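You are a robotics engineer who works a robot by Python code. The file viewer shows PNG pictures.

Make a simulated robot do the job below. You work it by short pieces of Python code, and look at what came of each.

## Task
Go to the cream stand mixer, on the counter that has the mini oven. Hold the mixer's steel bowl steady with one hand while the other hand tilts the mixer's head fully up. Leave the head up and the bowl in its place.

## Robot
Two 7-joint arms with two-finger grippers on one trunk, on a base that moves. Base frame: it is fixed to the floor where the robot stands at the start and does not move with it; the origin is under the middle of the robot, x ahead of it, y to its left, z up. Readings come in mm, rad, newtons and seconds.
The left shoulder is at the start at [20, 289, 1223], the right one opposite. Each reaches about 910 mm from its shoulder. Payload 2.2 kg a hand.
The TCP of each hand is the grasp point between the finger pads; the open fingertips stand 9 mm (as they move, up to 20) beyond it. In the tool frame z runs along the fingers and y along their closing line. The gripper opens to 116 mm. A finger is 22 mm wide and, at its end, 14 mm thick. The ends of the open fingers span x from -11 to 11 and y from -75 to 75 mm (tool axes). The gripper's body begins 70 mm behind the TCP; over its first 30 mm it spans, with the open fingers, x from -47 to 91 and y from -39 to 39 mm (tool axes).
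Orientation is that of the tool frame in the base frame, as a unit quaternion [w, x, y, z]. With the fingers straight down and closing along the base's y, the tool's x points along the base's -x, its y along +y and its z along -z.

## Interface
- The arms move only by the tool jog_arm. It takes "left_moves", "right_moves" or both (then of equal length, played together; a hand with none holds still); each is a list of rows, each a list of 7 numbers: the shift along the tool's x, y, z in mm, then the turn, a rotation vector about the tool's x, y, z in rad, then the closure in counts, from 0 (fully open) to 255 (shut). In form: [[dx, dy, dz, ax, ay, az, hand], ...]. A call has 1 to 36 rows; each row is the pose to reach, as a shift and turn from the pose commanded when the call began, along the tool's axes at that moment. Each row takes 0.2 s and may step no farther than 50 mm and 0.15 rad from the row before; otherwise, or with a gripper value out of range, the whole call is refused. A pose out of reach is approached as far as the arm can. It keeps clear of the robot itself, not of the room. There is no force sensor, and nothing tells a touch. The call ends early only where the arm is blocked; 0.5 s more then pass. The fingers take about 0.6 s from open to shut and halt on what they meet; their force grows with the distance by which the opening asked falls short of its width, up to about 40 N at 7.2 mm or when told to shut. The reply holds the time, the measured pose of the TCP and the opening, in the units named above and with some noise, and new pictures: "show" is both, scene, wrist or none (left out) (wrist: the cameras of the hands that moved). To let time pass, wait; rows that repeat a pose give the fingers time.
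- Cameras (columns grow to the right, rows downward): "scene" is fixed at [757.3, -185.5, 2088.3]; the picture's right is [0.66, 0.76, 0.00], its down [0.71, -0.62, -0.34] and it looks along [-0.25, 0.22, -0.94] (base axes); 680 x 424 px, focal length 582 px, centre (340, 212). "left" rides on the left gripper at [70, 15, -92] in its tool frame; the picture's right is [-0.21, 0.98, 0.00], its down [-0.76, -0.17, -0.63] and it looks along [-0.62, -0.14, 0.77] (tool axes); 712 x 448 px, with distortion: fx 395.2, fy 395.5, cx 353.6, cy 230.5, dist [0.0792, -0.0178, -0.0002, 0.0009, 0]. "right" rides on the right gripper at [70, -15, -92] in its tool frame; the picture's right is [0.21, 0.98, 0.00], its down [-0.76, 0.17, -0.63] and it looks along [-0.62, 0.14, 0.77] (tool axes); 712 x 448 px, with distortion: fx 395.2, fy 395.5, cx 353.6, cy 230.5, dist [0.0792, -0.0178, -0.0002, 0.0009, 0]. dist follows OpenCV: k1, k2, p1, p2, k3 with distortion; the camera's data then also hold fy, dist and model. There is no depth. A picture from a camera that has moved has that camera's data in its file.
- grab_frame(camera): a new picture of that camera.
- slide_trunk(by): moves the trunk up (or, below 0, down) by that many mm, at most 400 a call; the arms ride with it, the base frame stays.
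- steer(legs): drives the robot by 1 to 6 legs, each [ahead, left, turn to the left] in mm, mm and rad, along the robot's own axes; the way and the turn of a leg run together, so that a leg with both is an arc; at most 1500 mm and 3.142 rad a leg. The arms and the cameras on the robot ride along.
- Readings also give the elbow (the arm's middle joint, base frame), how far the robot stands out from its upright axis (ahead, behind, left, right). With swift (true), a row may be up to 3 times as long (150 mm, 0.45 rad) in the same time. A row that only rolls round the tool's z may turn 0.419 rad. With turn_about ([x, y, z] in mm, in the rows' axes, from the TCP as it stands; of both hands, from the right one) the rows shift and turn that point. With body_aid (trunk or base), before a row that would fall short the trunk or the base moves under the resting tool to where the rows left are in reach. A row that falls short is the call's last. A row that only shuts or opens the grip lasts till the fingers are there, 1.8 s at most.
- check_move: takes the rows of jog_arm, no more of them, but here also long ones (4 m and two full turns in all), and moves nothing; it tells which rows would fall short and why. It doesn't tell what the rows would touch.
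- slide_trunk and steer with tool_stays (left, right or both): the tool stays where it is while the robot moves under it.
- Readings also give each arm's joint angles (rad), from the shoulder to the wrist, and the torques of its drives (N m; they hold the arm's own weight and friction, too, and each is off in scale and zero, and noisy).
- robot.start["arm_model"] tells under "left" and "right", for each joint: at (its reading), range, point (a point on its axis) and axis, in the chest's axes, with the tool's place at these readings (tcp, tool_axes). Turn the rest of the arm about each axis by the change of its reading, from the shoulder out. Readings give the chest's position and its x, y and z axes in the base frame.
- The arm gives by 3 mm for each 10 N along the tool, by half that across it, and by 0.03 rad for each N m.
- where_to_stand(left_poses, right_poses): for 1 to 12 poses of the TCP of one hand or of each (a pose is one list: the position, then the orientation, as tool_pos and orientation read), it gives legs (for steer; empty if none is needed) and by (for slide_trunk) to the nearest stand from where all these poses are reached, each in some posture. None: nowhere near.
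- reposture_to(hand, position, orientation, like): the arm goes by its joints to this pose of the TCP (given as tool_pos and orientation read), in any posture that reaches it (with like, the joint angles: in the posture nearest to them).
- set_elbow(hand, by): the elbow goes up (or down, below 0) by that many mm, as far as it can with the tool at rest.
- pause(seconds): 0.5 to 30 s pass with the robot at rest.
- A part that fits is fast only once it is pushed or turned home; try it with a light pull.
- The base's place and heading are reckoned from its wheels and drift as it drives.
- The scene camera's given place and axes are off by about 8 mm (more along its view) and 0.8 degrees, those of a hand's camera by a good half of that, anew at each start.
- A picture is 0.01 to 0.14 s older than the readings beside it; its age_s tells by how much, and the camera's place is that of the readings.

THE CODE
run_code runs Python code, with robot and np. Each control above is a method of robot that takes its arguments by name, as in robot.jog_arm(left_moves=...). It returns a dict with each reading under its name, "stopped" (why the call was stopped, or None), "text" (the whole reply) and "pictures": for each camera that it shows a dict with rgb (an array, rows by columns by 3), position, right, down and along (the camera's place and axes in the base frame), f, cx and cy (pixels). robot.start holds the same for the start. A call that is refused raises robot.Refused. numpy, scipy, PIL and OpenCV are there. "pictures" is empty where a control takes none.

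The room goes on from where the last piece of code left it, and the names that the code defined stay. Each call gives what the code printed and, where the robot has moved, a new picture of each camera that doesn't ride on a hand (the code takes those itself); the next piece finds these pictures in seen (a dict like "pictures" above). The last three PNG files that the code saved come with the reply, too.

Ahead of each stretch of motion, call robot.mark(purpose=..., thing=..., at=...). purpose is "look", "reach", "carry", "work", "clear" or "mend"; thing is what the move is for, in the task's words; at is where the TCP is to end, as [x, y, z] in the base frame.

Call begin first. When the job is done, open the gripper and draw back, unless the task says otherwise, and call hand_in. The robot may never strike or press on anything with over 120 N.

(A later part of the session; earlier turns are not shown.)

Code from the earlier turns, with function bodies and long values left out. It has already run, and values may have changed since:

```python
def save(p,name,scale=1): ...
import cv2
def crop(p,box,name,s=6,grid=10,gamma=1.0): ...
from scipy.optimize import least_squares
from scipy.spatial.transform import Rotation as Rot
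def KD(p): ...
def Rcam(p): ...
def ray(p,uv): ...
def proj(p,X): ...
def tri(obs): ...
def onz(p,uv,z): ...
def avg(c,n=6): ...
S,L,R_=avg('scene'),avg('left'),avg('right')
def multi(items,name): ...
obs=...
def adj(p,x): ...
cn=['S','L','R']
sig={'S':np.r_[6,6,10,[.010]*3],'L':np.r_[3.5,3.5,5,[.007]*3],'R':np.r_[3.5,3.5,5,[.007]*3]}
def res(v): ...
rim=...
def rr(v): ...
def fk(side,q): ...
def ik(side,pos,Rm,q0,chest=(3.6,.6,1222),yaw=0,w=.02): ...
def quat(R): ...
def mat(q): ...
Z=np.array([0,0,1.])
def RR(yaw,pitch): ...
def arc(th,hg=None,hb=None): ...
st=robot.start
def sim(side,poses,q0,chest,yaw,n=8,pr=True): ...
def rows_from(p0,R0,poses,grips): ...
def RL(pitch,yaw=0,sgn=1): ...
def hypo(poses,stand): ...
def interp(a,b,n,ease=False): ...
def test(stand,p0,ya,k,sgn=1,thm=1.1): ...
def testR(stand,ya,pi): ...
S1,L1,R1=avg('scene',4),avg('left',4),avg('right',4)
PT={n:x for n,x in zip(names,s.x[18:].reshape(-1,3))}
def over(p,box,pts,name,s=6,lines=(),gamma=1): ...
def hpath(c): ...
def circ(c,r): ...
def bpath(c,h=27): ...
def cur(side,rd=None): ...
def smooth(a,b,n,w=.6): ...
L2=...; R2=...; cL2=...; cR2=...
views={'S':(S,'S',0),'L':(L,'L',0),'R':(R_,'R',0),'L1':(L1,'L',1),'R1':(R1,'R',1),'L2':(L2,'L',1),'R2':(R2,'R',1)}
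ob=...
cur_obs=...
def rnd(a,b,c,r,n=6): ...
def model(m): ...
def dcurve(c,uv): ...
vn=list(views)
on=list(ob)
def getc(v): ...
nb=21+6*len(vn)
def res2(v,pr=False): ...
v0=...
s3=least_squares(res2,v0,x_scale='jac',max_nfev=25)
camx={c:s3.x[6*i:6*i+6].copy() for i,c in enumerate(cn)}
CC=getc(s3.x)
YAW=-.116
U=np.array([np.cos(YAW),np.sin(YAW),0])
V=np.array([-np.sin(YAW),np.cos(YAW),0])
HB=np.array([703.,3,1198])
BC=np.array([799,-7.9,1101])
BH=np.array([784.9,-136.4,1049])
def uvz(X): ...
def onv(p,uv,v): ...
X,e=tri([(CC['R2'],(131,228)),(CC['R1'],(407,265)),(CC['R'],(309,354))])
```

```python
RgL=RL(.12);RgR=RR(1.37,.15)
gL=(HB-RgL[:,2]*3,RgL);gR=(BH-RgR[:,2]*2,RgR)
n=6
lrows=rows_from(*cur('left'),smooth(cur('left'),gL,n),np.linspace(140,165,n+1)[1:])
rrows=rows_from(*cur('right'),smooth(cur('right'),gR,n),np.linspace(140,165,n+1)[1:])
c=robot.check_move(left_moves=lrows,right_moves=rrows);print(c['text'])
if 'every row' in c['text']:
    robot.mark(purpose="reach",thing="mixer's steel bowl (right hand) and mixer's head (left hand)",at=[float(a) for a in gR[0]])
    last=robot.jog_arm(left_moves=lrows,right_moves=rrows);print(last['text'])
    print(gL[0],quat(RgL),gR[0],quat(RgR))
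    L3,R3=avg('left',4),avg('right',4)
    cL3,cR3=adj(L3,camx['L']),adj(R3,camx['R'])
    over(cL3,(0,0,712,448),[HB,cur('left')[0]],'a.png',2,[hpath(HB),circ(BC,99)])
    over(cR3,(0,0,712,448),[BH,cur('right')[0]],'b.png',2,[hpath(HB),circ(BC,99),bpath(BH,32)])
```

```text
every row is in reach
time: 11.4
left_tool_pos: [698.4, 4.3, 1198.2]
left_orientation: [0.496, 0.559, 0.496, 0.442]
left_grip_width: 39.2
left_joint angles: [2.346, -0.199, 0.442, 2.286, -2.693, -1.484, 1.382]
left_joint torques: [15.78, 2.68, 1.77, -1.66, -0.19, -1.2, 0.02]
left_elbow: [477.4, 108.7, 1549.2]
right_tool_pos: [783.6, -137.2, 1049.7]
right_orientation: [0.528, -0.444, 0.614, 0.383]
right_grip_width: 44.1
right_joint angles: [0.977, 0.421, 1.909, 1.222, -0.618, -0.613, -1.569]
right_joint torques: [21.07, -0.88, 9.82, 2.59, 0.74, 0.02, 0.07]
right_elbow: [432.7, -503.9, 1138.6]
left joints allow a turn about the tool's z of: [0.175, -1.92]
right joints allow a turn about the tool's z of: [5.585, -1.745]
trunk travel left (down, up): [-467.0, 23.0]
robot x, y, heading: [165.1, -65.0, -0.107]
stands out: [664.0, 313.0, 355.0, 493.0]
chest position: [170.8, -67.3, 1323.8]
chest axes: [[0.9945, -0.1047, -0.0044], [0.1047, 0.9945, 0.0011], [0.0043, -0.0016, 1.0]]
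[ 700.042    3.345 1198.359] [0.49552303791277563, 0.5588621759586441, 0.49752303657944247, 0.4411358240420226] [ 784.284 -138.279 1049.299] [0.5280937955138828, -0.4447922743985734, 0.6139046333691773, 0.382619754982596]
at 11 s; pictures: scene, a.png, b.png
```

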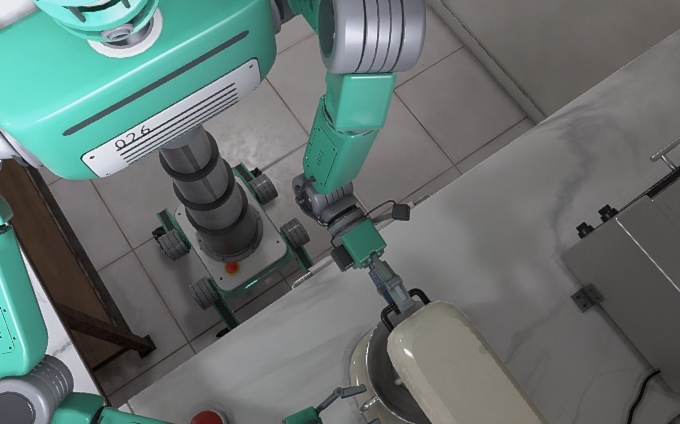

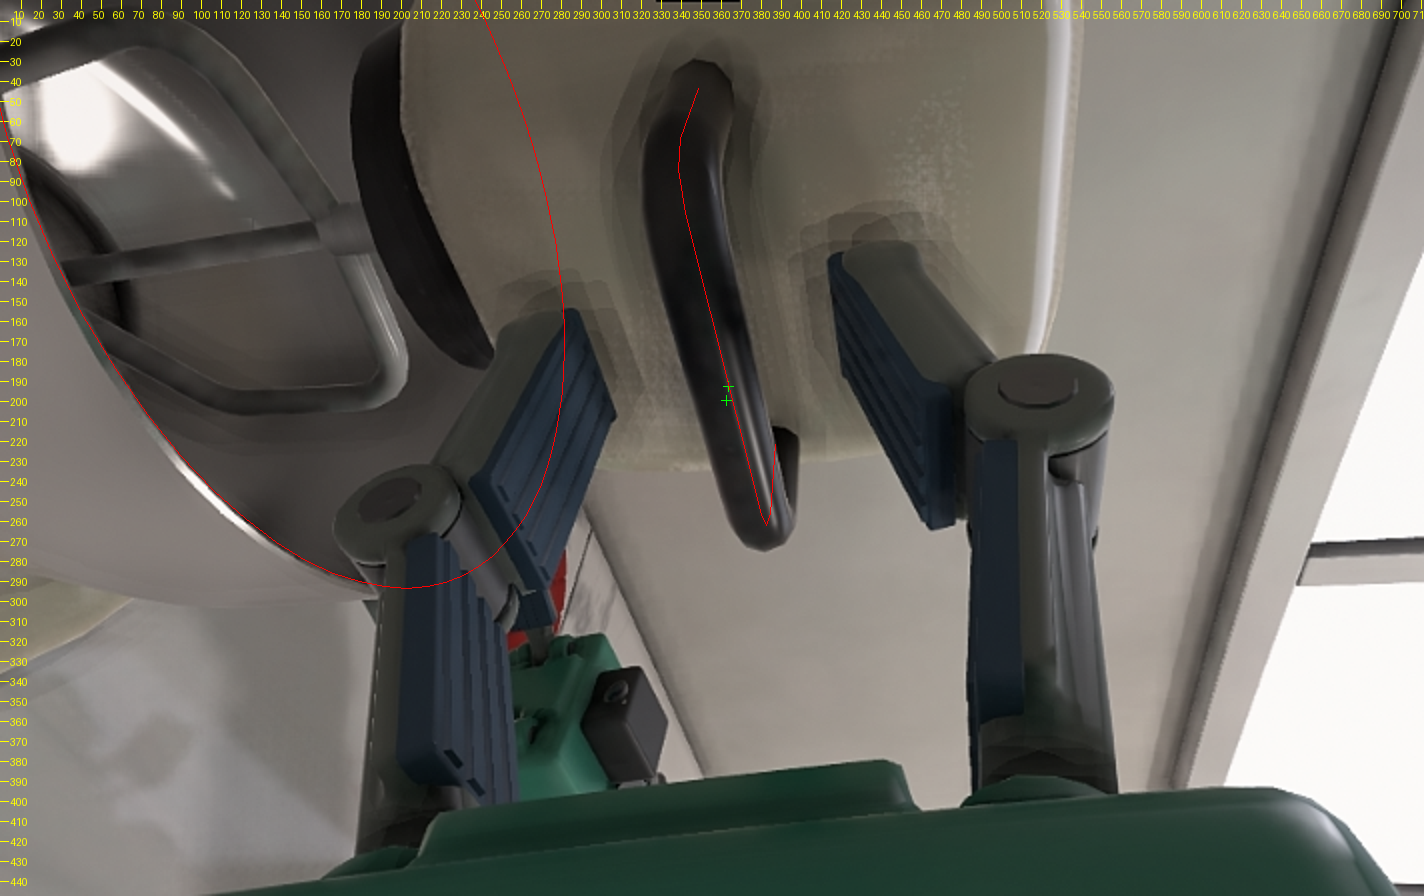

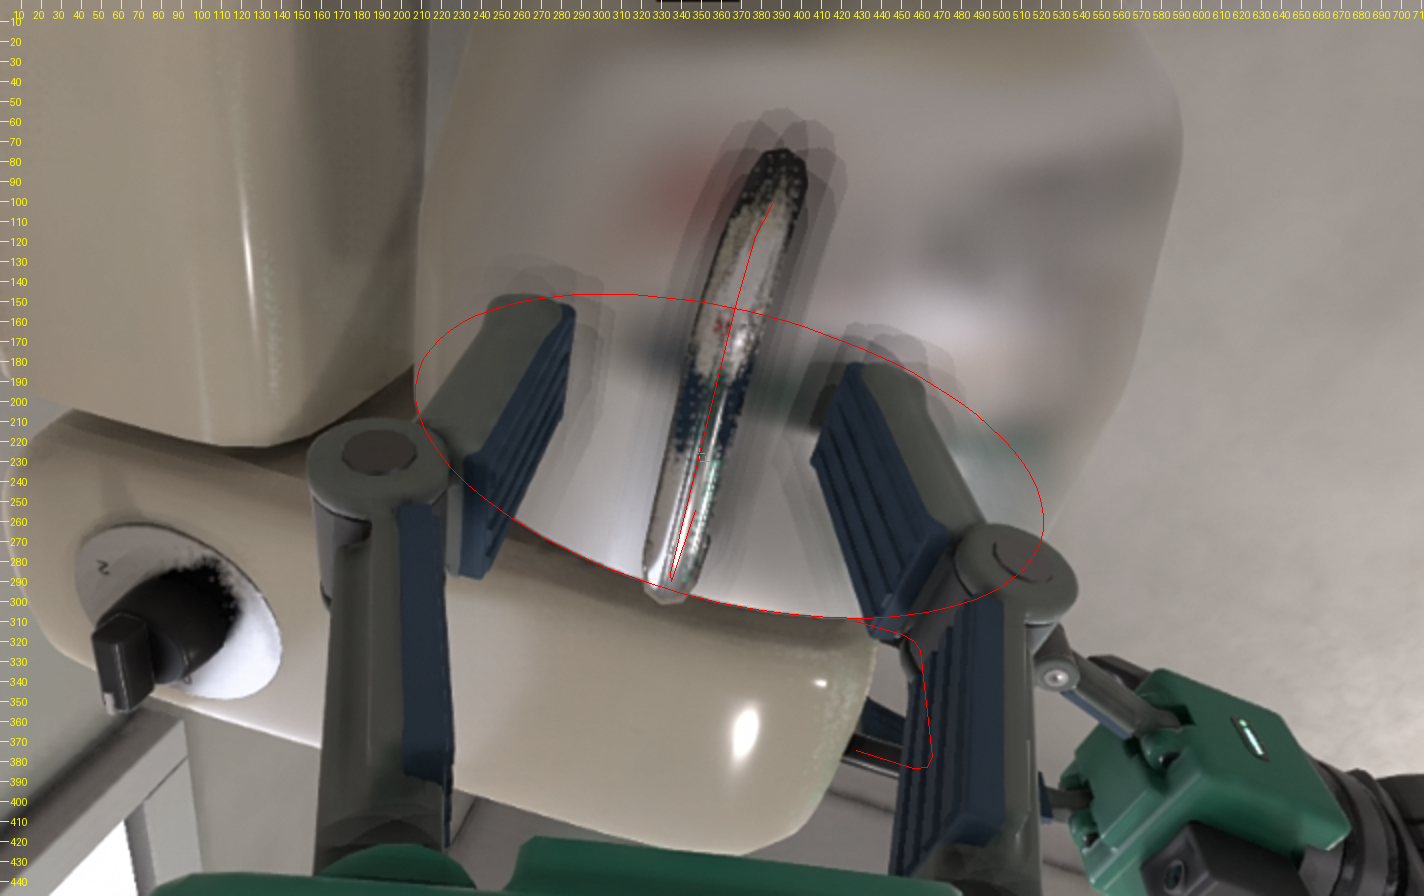

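```python
pre=last
robot.mark(purpose="reach",thing="mixer's steel bowl (right hand) and mixer's head (left hand)",at=[float(a) for a in cur('right')[0]])
GL=242
last=robot.jog_arm(left_moves=[[0,0,0,0,0,0,GL]],right_moves=[[0,0,0,0,0,0,255]]);print(last['text'])
L4,R4,S4=avg('left',4),avg('right',4),avg('scene',4)
cL4,cR4,cS4=adj(L4,camx['L']),adj(R4,camx['R']),adj(S4,camx['S'])
over(cL4,(0,0,712,448),[HB,cur('left')[0]],'a.png',2,[hpath(HB),circ(BC,99)])
over(cR4,(0,0,712,448),[BH,cur('right')[0]],'b.png',2,[hpath(HB),circ(BC,99),bpath(BH,32)])
grip0=last
```

```text
time: 12.5
left_tool_pos: [699.1, 3.0, 1198.1]
left_orientation: [0.497, 0.559, 0.496, 0.442]
left_grip_width: 5.1
left_joint angles: [2.349, -0.197, 0.442, 2.286, -2.693, -1.484, 1.381]
left_joint torques: [13.96, 2.51, 1.8, -0.36, -0.02, -0.3, -0.01]
left_elbow: [478.9, 106.9, 1554.1]
right_tool_pos: [783.2, -137.1, 1050.1]
right_orientation: [0.528, -0.444, 0.614, 0.383]
right_grip_width: 0.0
right_joint angles: [0.977, 0.421, 1.909, 1.222, -0.616, -0.613, -1.569]
right_joint torques: [20.93, -0.52, 9.76, 2.82, 0.67, 0.1, 0.03]
right_elbow: [432.7, -503.9, 1138.6]
left joints allow a turn about the tool's z of: [0.175, -1.92]
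right joints allow a turn about the tool's z of: [5.585, -1.745]
trunk travel left (down, up): [-467.0, 23.0]
robot x, y, heading: [165.1, -65.0, -0.107]
stands out: [650.0, 313.0, 355.0, 493.0]
chest position: [170.5, -67.2, 1323.8]
chest axes: [[0.9945, -0.1048, -0.0042], [0.1048, 0.9945, 0.0011], [0.004, -0.0015, 1.0]]
at 13 s; pictures: scene, a.png, b.png
```

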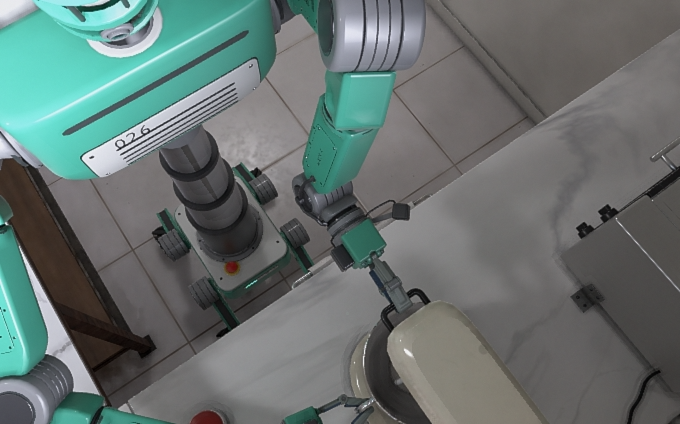

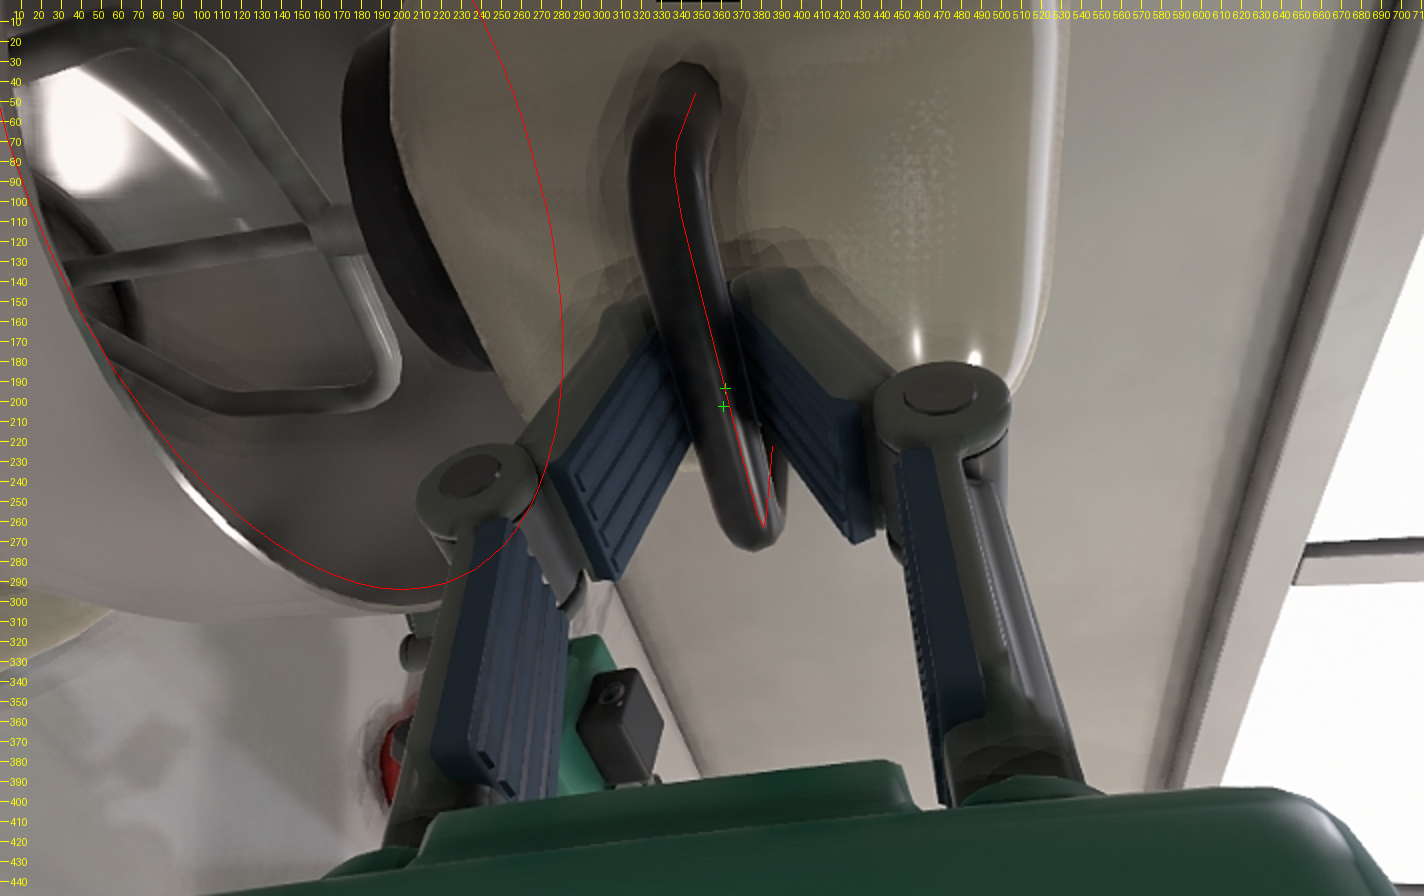

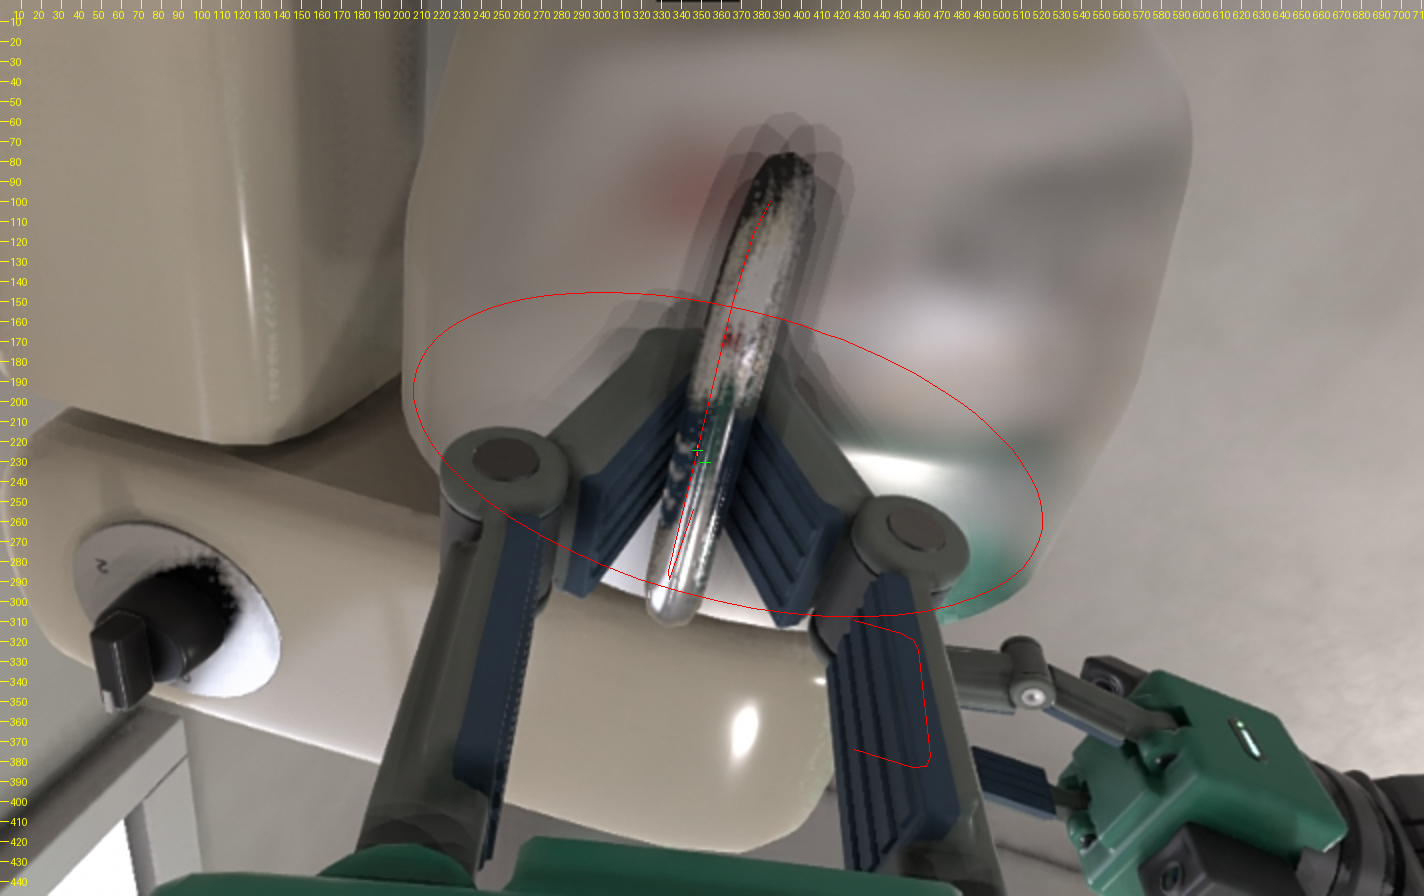

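```python
def pair(pa,pb,box,name,s=4,g=.8):
    multi([(pa,box,s,g),(pb,box,s,g)],name)
pair(S,S4,(340,280,450,424),'a.png',7)
pair(cR3,cR4,(270,60,470,330),'b.png',4)
pair(cL3,cL4,(0,30,250,340),'c.png',3)
```

```text
at 13 s; pictures: a.png, b.png, c.png
```

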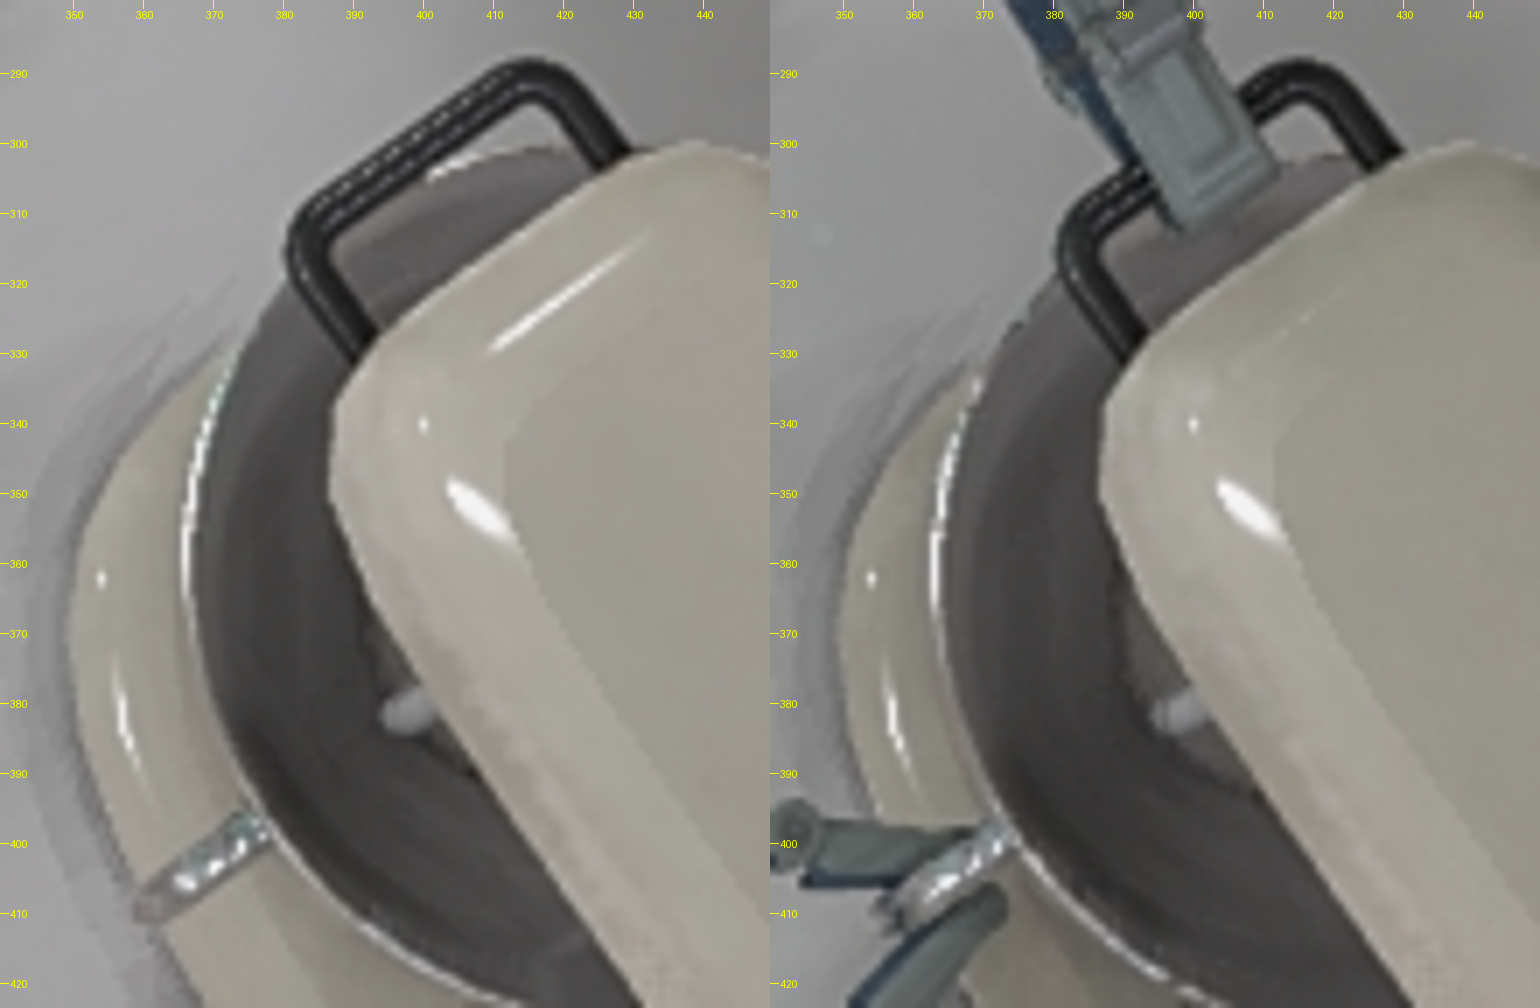

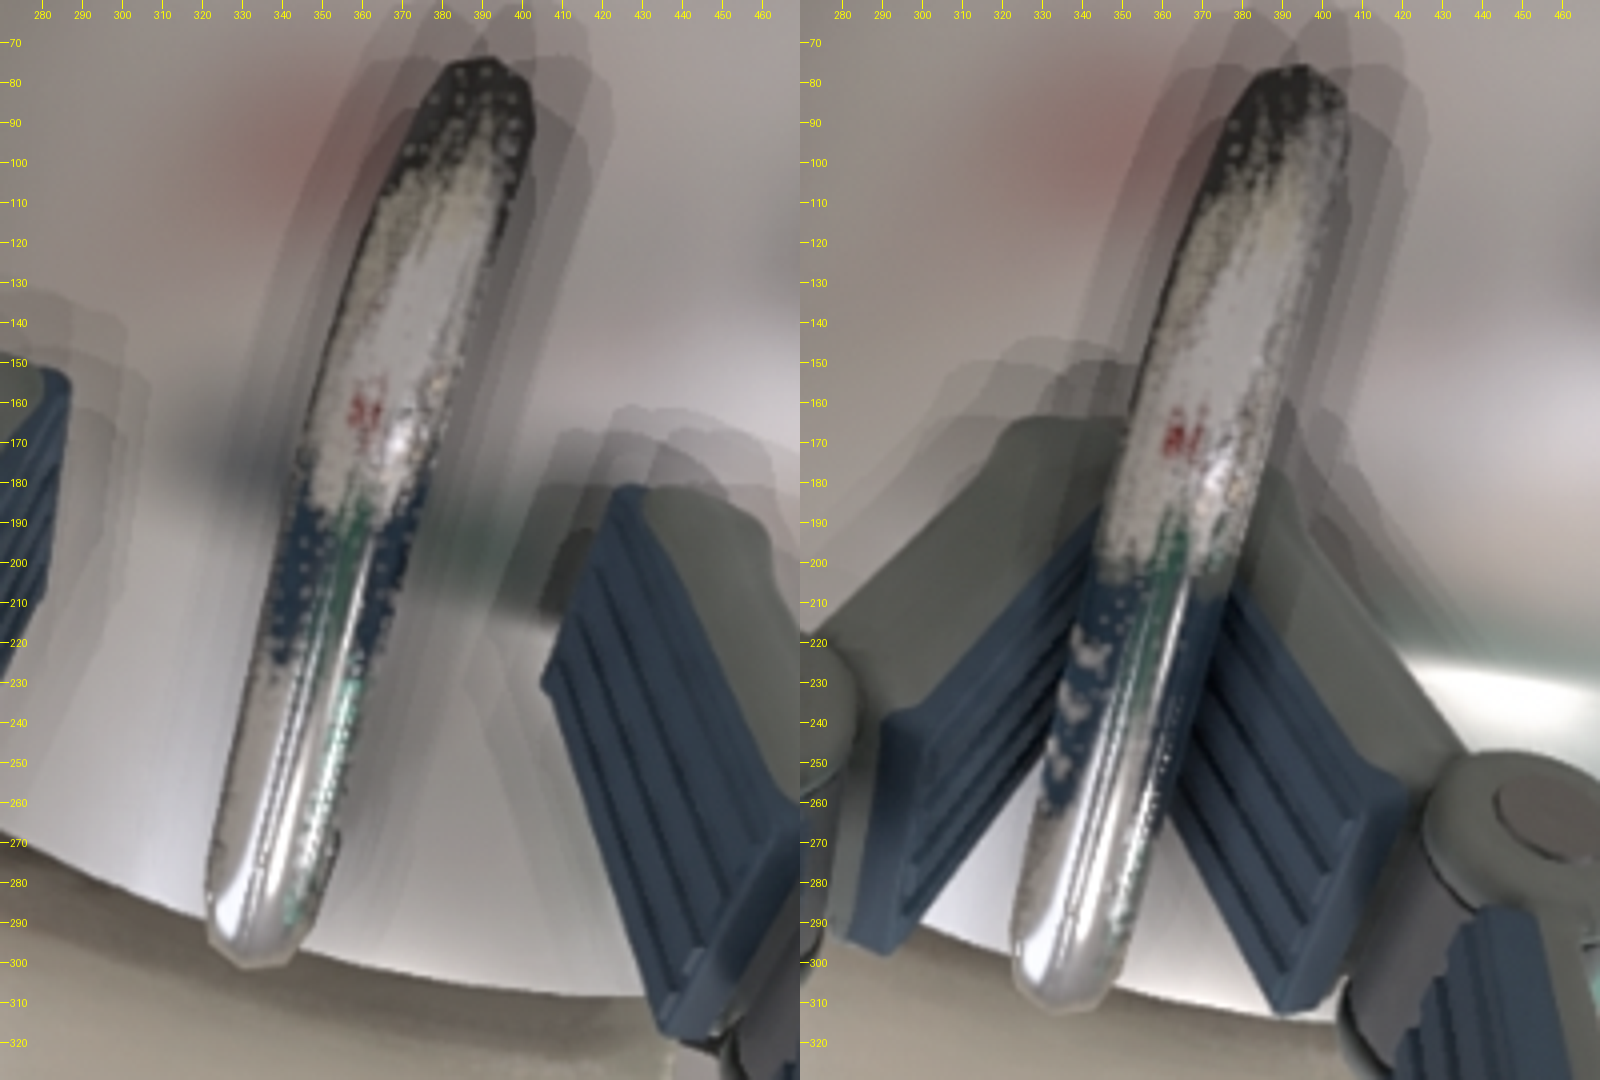

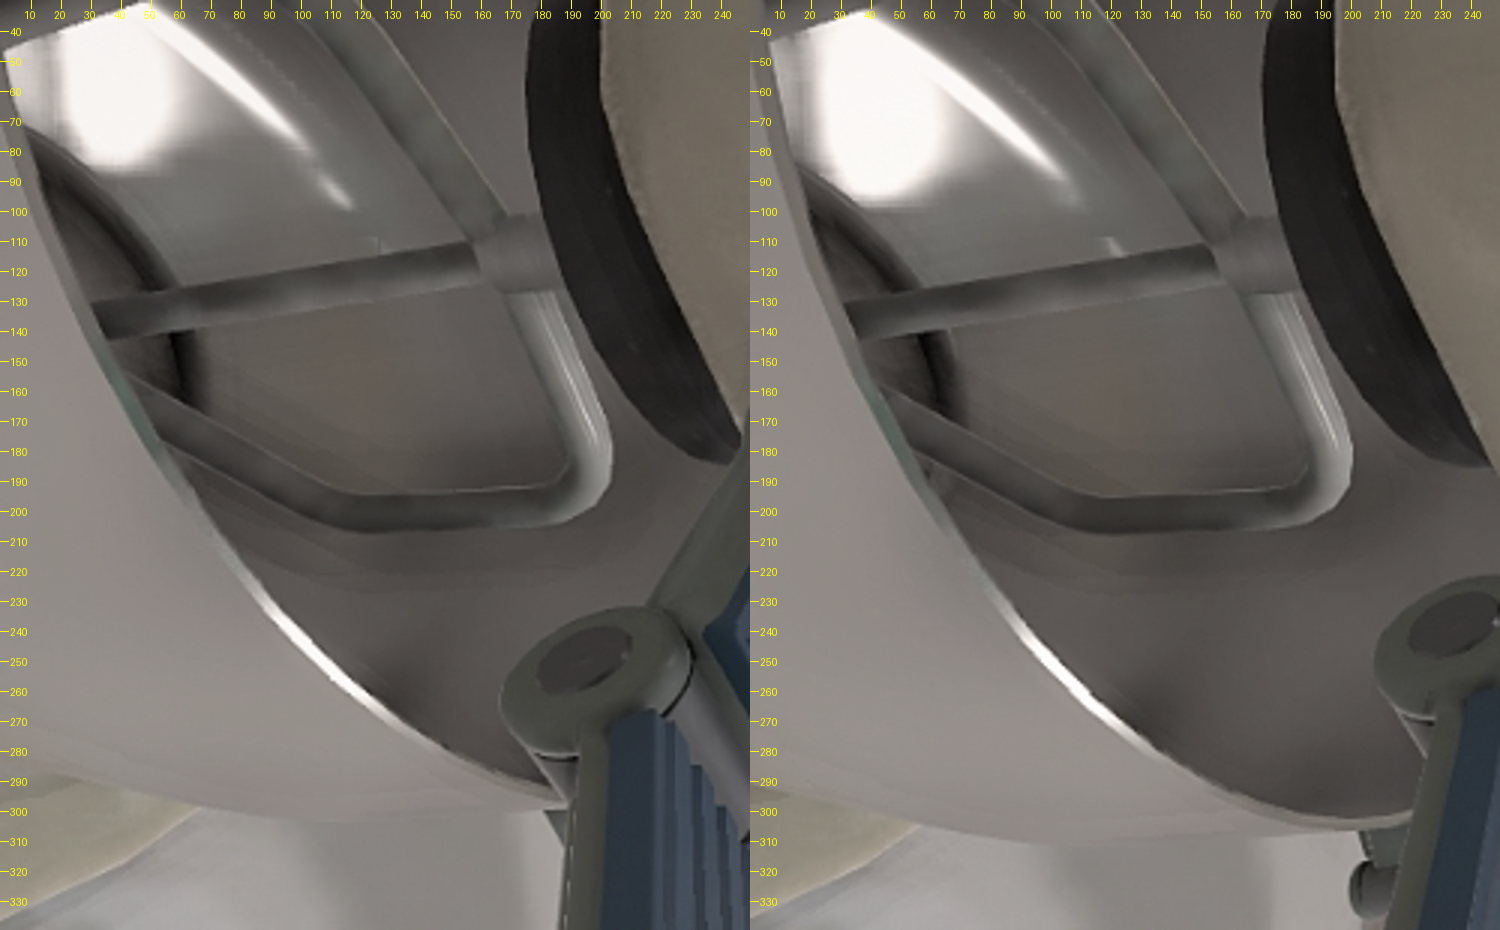

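```python
from scipy.ndimage import map_coordinates,gaussian_filter
def gray(p): return gaussian_filter(p['rgb'].astype(float).mean(2),.7)
def shift2d(pa,pb,c,h=12,m=14):
    a,b=gray(pa).astype(np.float32),gray(pb).astype(np.float32);x,y=c
    x0,y0=max(x-h-m,0),max(y-h-m,0)
    r=cv2.matchTemplate(b[y0:y+h+m+1,x0:x+h+m+1],a[y-h:y+h+1,x-h:x+h+1],cv2.TM_CCOEFF_NORMED)
    j,i=np.unravel_index(r.argmax(),r.shape);f=lambda l,c,r_:.5*(l-r_)/(l-2*c+r_)
    di=f(*r[j,i-1:i+2]) if 0<i<r.shape[1]-1 else 0;dj=f(*r[j-1:j+2,i]) if 0<j<r.shape[0]-1 else 0
    return np.array([x0+i+di+h-x,y0+j+dj+h-y]),r.max()
print('R static',[shift2d(R3,R4,c) for c in[(60,340),(52,283),(372,366),(125,218)]])
print('L static',[shift2d(L3,L4,c) for c in[(165,115),(192,192),(115,200),(350,40),(634,282)]])
multi([(R3,(190,0,330,300),3,.7),(R4,(190,0,330,300),3,.7),(R3,(470,0,610,320),3,.7),(R4,(470,0,610,320),3,.7)],'a.png')
d=np.abs(S4['rgb'].astype(int)-S['rgb']).astype(np.uint8)
crop({'rgb':np.clip(d.astype(int)*4,0,255).astype(np.uint8)},(330,280,470,424),'b.png',6)
crop(S4,(320,370,400,424),'c.png',16,10,.6)
```

```text
R static [(array([-0.711, -1.264]), np.float32(0.99112505)), (array([-0.736, -0.836]), np.float32(0.9899256)), (array([-0.306, -1.22 ]), np.float32(0.9957751)), (array([-0.779, -0.981]), np.float32(0.99955857))]
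L static [(array([-3.775,  0.725]), np.float32(0.95889354)), (array([-3.236,  0.113]), np.float32(0.98315454)), (array([-5.332,  0.234]), np.float32(0.9720883)), (array([-6.331,  1.022]), np.float32(0.99540126)), (array([-3.189,  2.566]), np.float32(0.99761003))]
at 13 s; pictures: a.png, b.png, c.png
```

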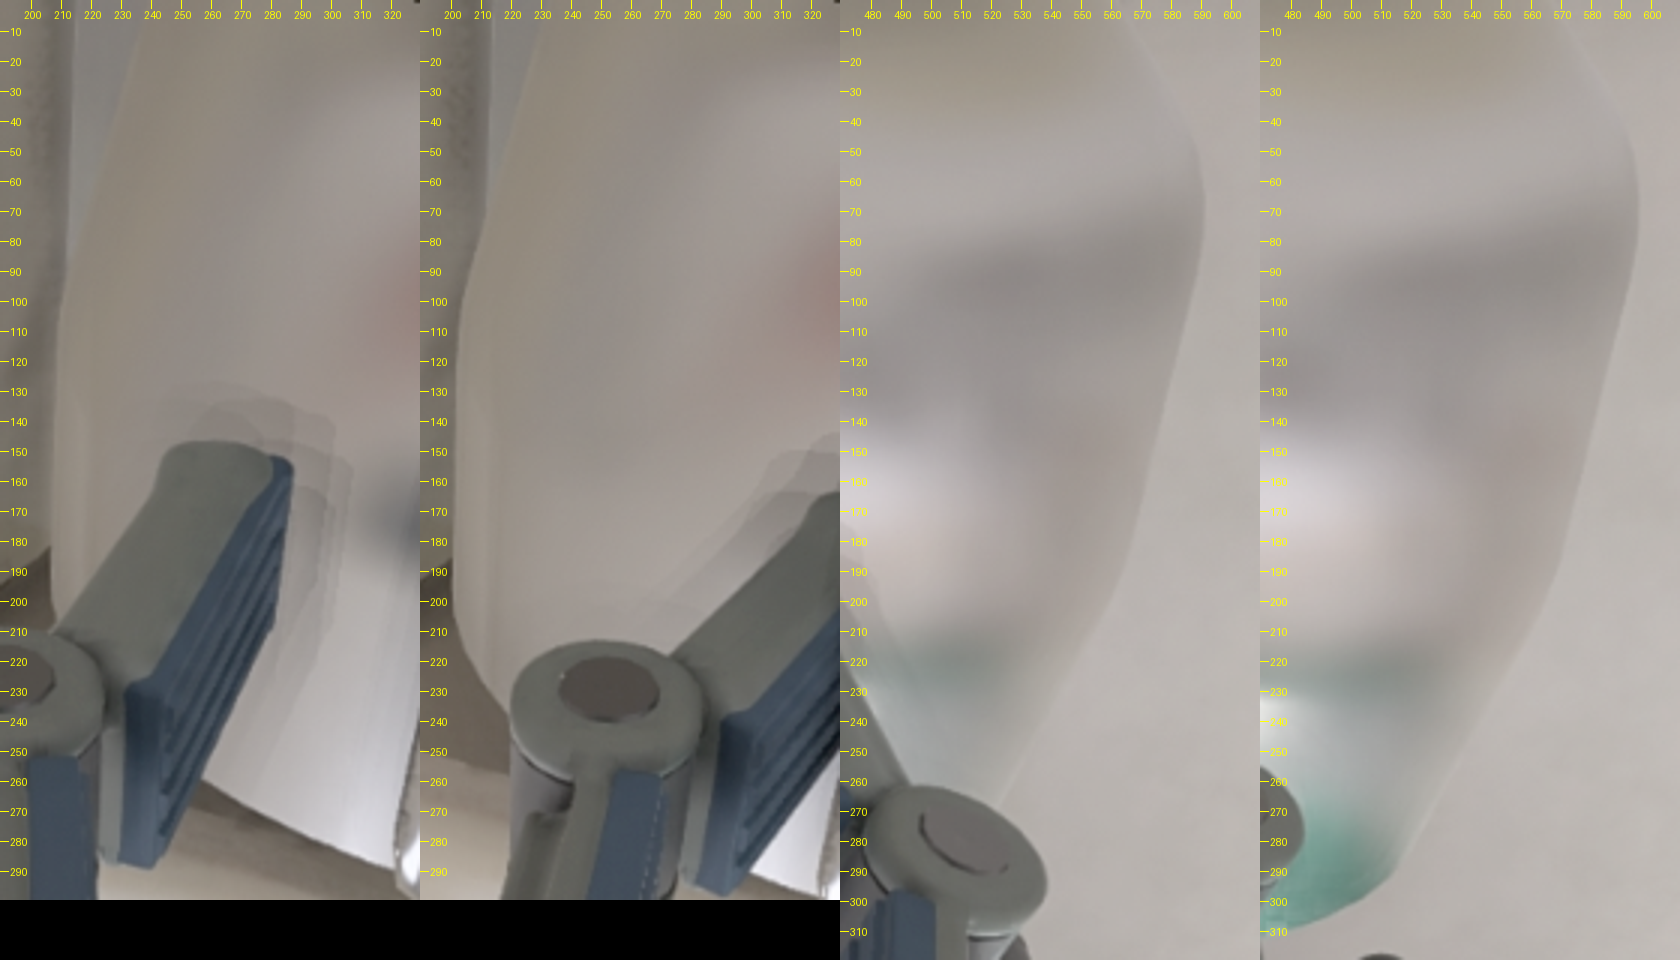

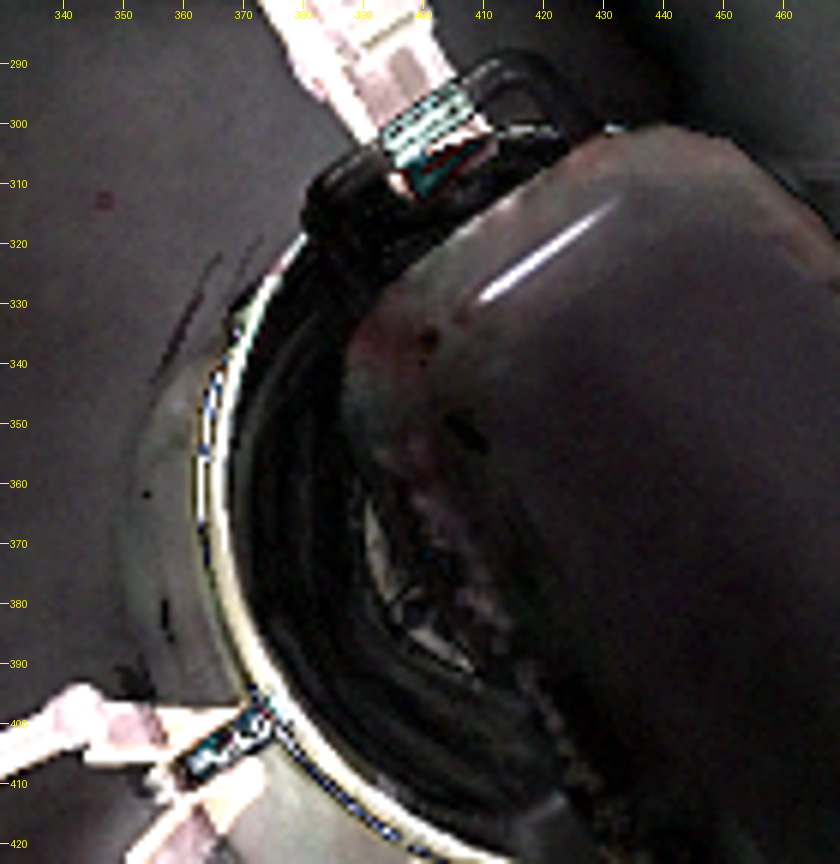

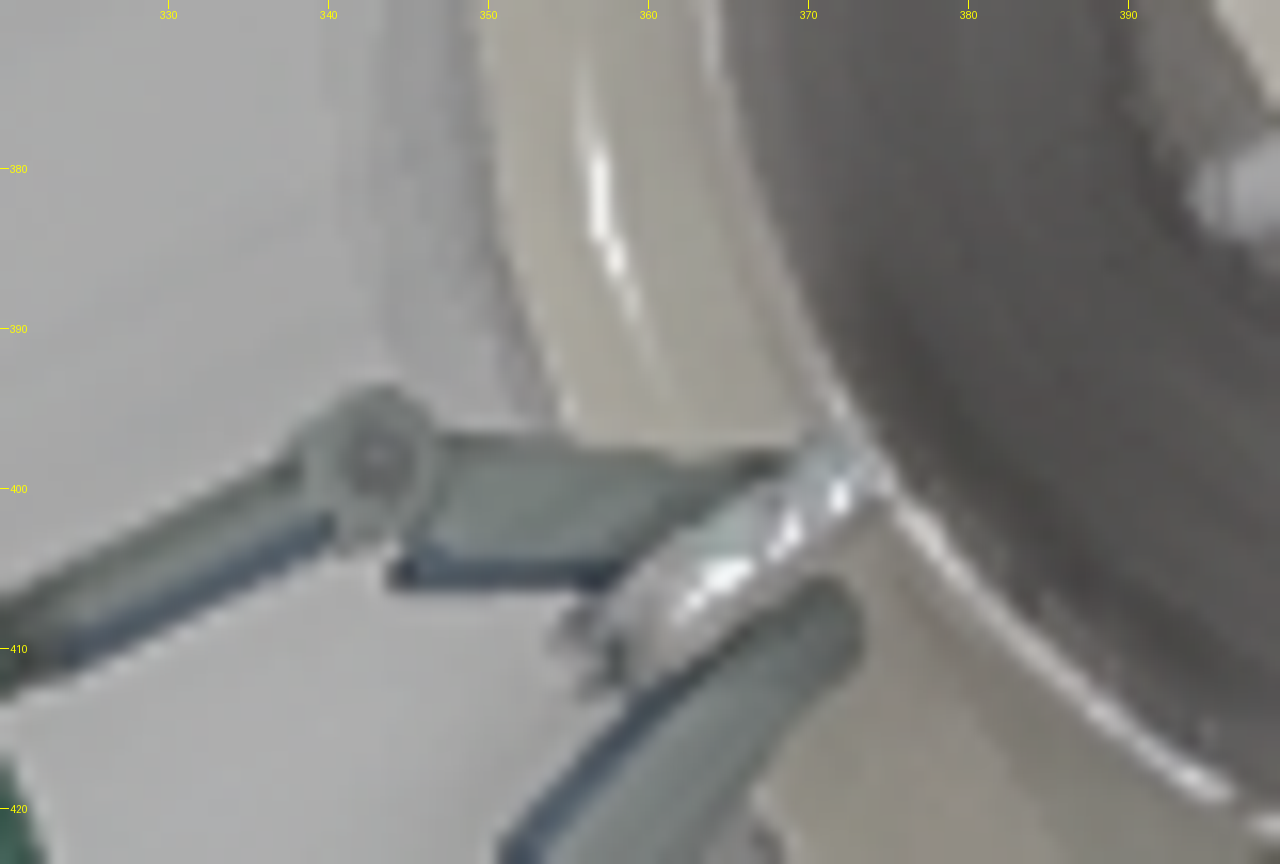

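```python
def toolcam(side):
    sg=1 if side=='left' else -1
    p=dict(L if side=='left' else R_);rd=st
    P,Rm=np.array(rd[side+'_tool_pos']),mat(rd[side+'_orientation'])
    q=dict(p);q['position']=np.array([70,15*sg,-92.])
    for a in('right','down','along'):q[a]=Rm.T@p[a]
    return adj(q,camx['L' if side=='left' else 'R'])
TL,TR=toolcam('left'),toolcam('right')
def onx(p,uv,x):
    o,d=ray(p,uv);return o+d*(x-o[0])/d[0]
print(TL['position'],TR['position'])
for nm,p,us in [('L114',TL,[(148,197),(135,280),(584,110),(603,204)]),('L51',TL,[(269,158),(232,242),(434,124),(478,190)]),('L39',TL,[(286,155),(243,240),(413,129),(462,198)]),('L5',TL,[(331,168),(281,232),(366,143),(418,201)]),
 ('R44',TR,[(287,156),(240,230),(424,182),(467,266)]),('R0',TR,[(345,187),(300,238),(378,207),(410,252)])]:
    print(nm,[onx(p,u,11)[1:].round(1) for u in us])
multi([(L3,(220,110,500,310),3,.6),(L4,(220,110,500,310),3,.6)],'a.png')
multi([(R3,(220,130,500,330),3,.6),(R4,(220,130,500,330),3,.6)],'b.png')
multi([(R3,(470,290,620,420),5,.8),(R4,(470,290,620,420),5,.8)],'c.png')
```

```text
[ 67.87   13.754 -96.119] [ 75.868 -14.697 -96.26 ]
L114 [array([-64.9,   7.8]), array([-51.6, -30.3]), array([64. ,  7.6]), array([ 51.6, -31.1])]
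L51 [array([-26.9,  18.2]), array([-29.6, -22.3]), array([26.3, 18.2]), array([ 30.7, -19.1])]
L39 [array([-21.1,  17.9]), array([-26.7, -22.3]), array([19.9, 17.8]), array([ 26.7, -21. ])]
L5 [array([-5.5,  4.2]), array([-17. , -21.8]), array([ 5.1, 15.1]), array([ 16.9, -19.2])]
R44 [array([-22.6,  17.5]), array([-28.7, -21.8]), array([23.6, 18. ]), array([ 29.8, -21. ])]
R0 [array([-3.4,  5.9]), array([-14.3, -21.1]), array([ 6.7, -1.5]), array([ 14.5, -19.3])]
at 13 s; pictures: a.png, b.png, c.png
```

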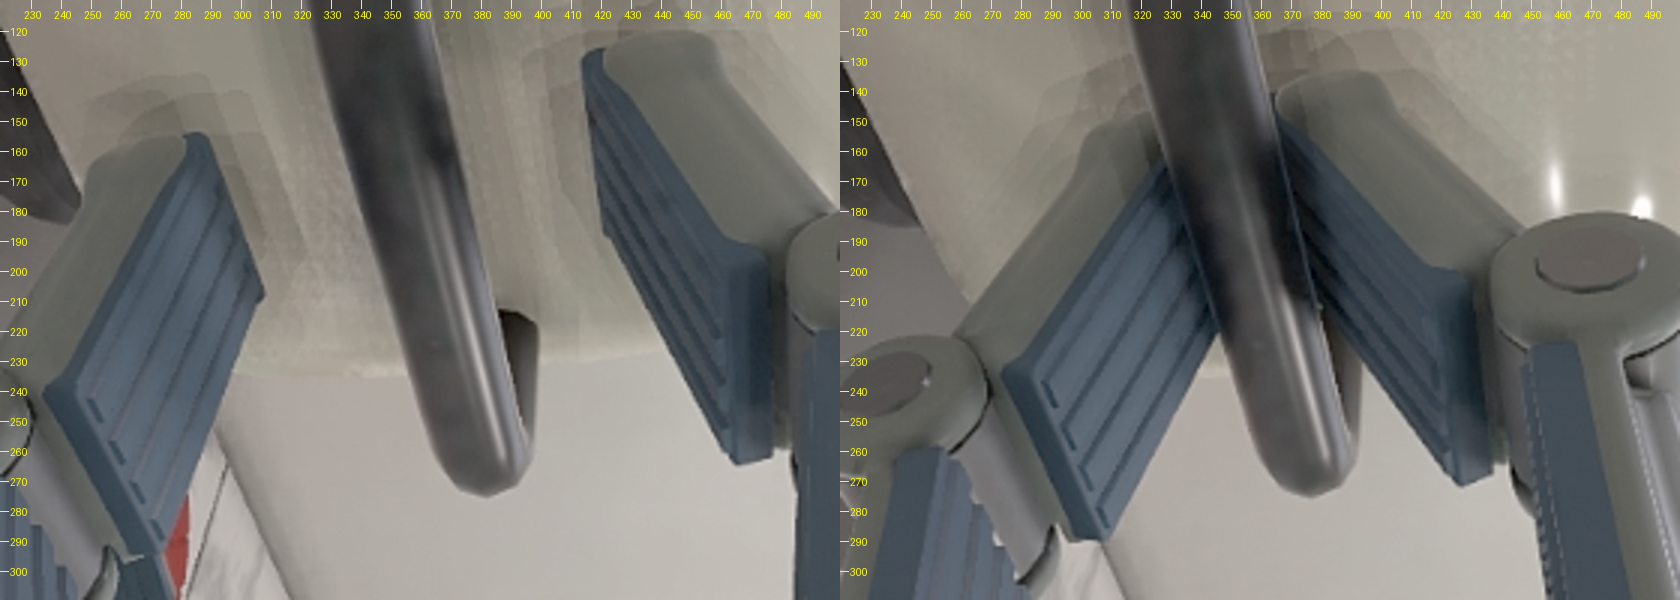

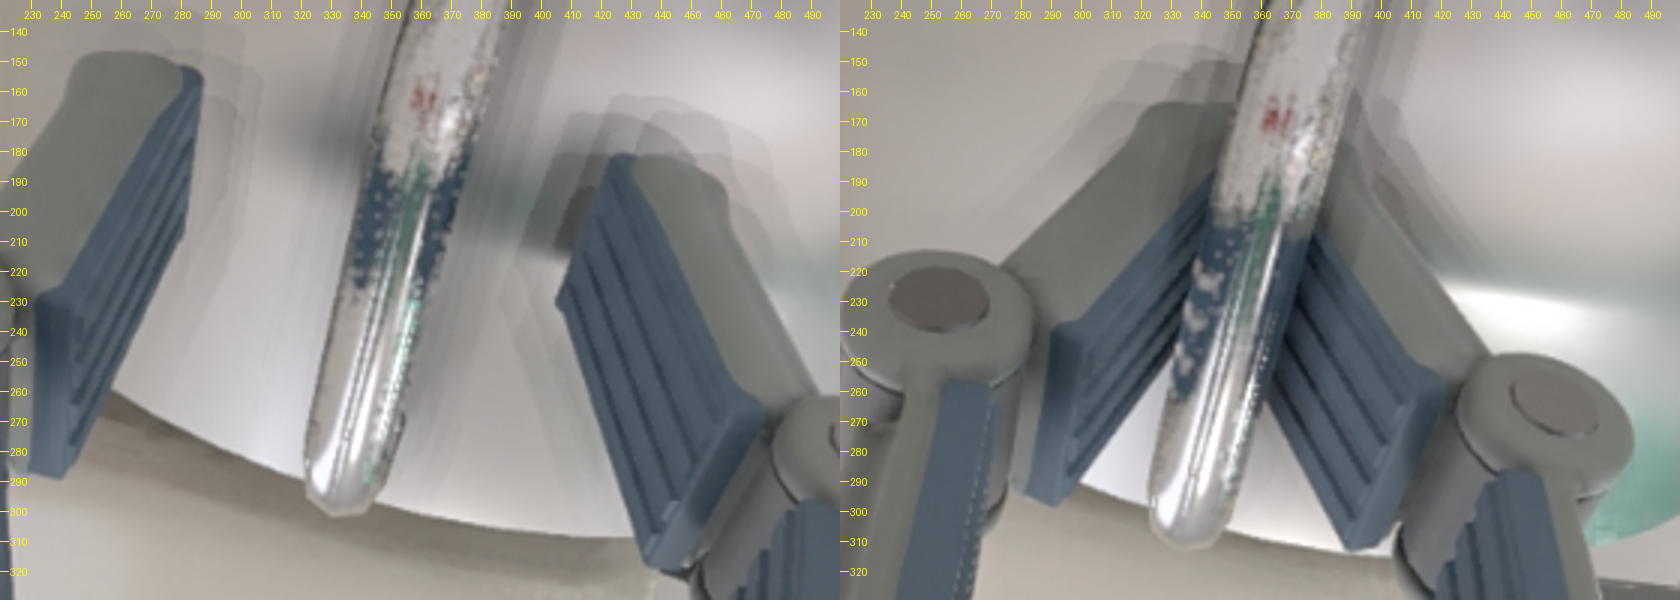

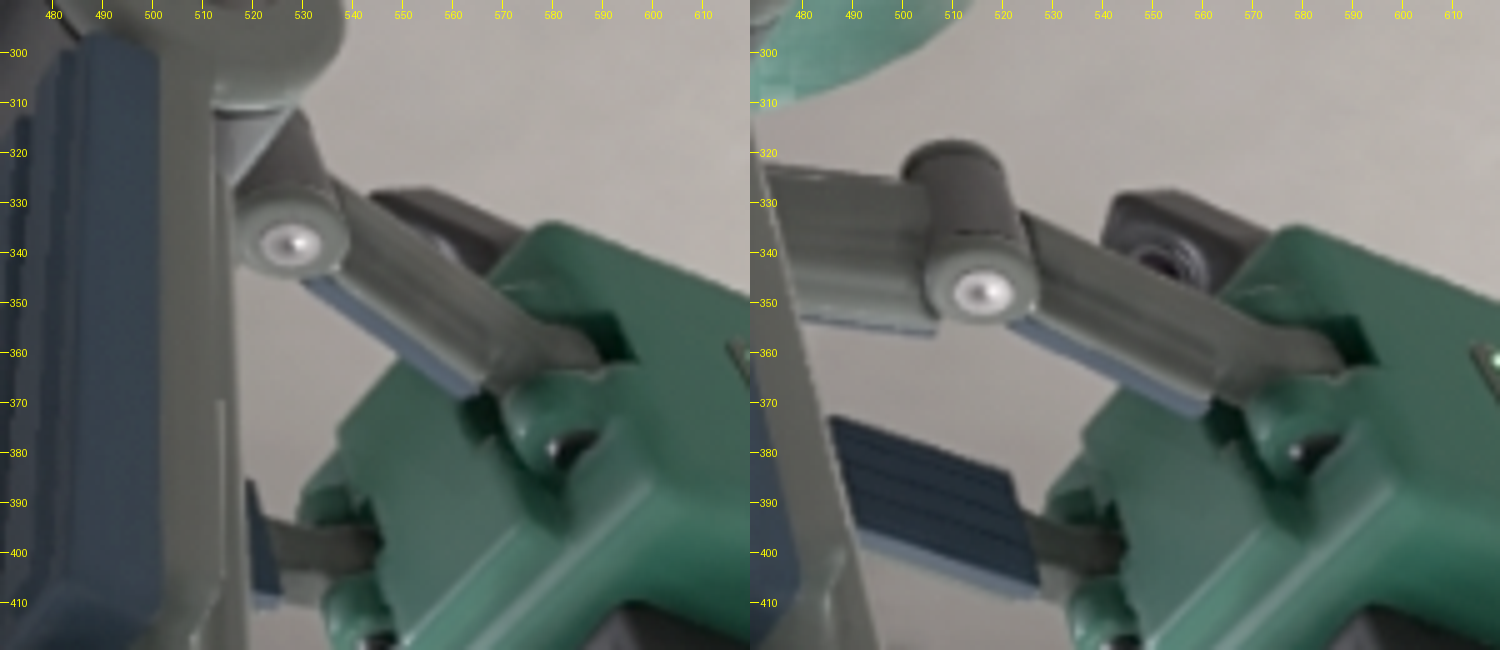

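```python
pR,RmR=cur('right');pL,RmL=cur('left')
T=lambda side,a:cur(side)[0]+np.array(a,float)@cur(side)[1].T
m=s3.x[nb:nb+13];M=model(m)
sh=np.array([-1.8,-5,0])
over(cS4,(320,370,400,424),[pR],'a.png',14,[T('right',[[-11,-14.4,-20],[-11,0,14.5],[-11,14.4,-20]]),M['b']+sh,M['rim']+sh],.6)
over(cR4,(190,50,540,340),[pR],'b.png',3,[M['b']+sh,M['rim']+sh],.7)
print(((M['b']+sh-pR)@RmR).round(1))
```

```text
[[-38.    5.3  24.1]
 [-33.3   1.5   4.6]
 [-31.5   0.5  -0.1]
 [-29.   -0.2  -3.6]
 [-25.6  -0.7  -5.9]
 [-21.3  -1.1  -6.9]
 [-16.2  -1.2  -6.7]
 [ 20.1  -1.2  -1.2]
 [ 25.1  -1.1   0.1]
 [ 28.8  -0.8   2.3]
 [ 31.4  -0.3   5.5]
 [ 32.7   0.4   9.5]
 [ 32.9   1.4  14.6]
 [ 30.5   7.1  44.4]]
at 13 s; pictures: a.png, b.png
```

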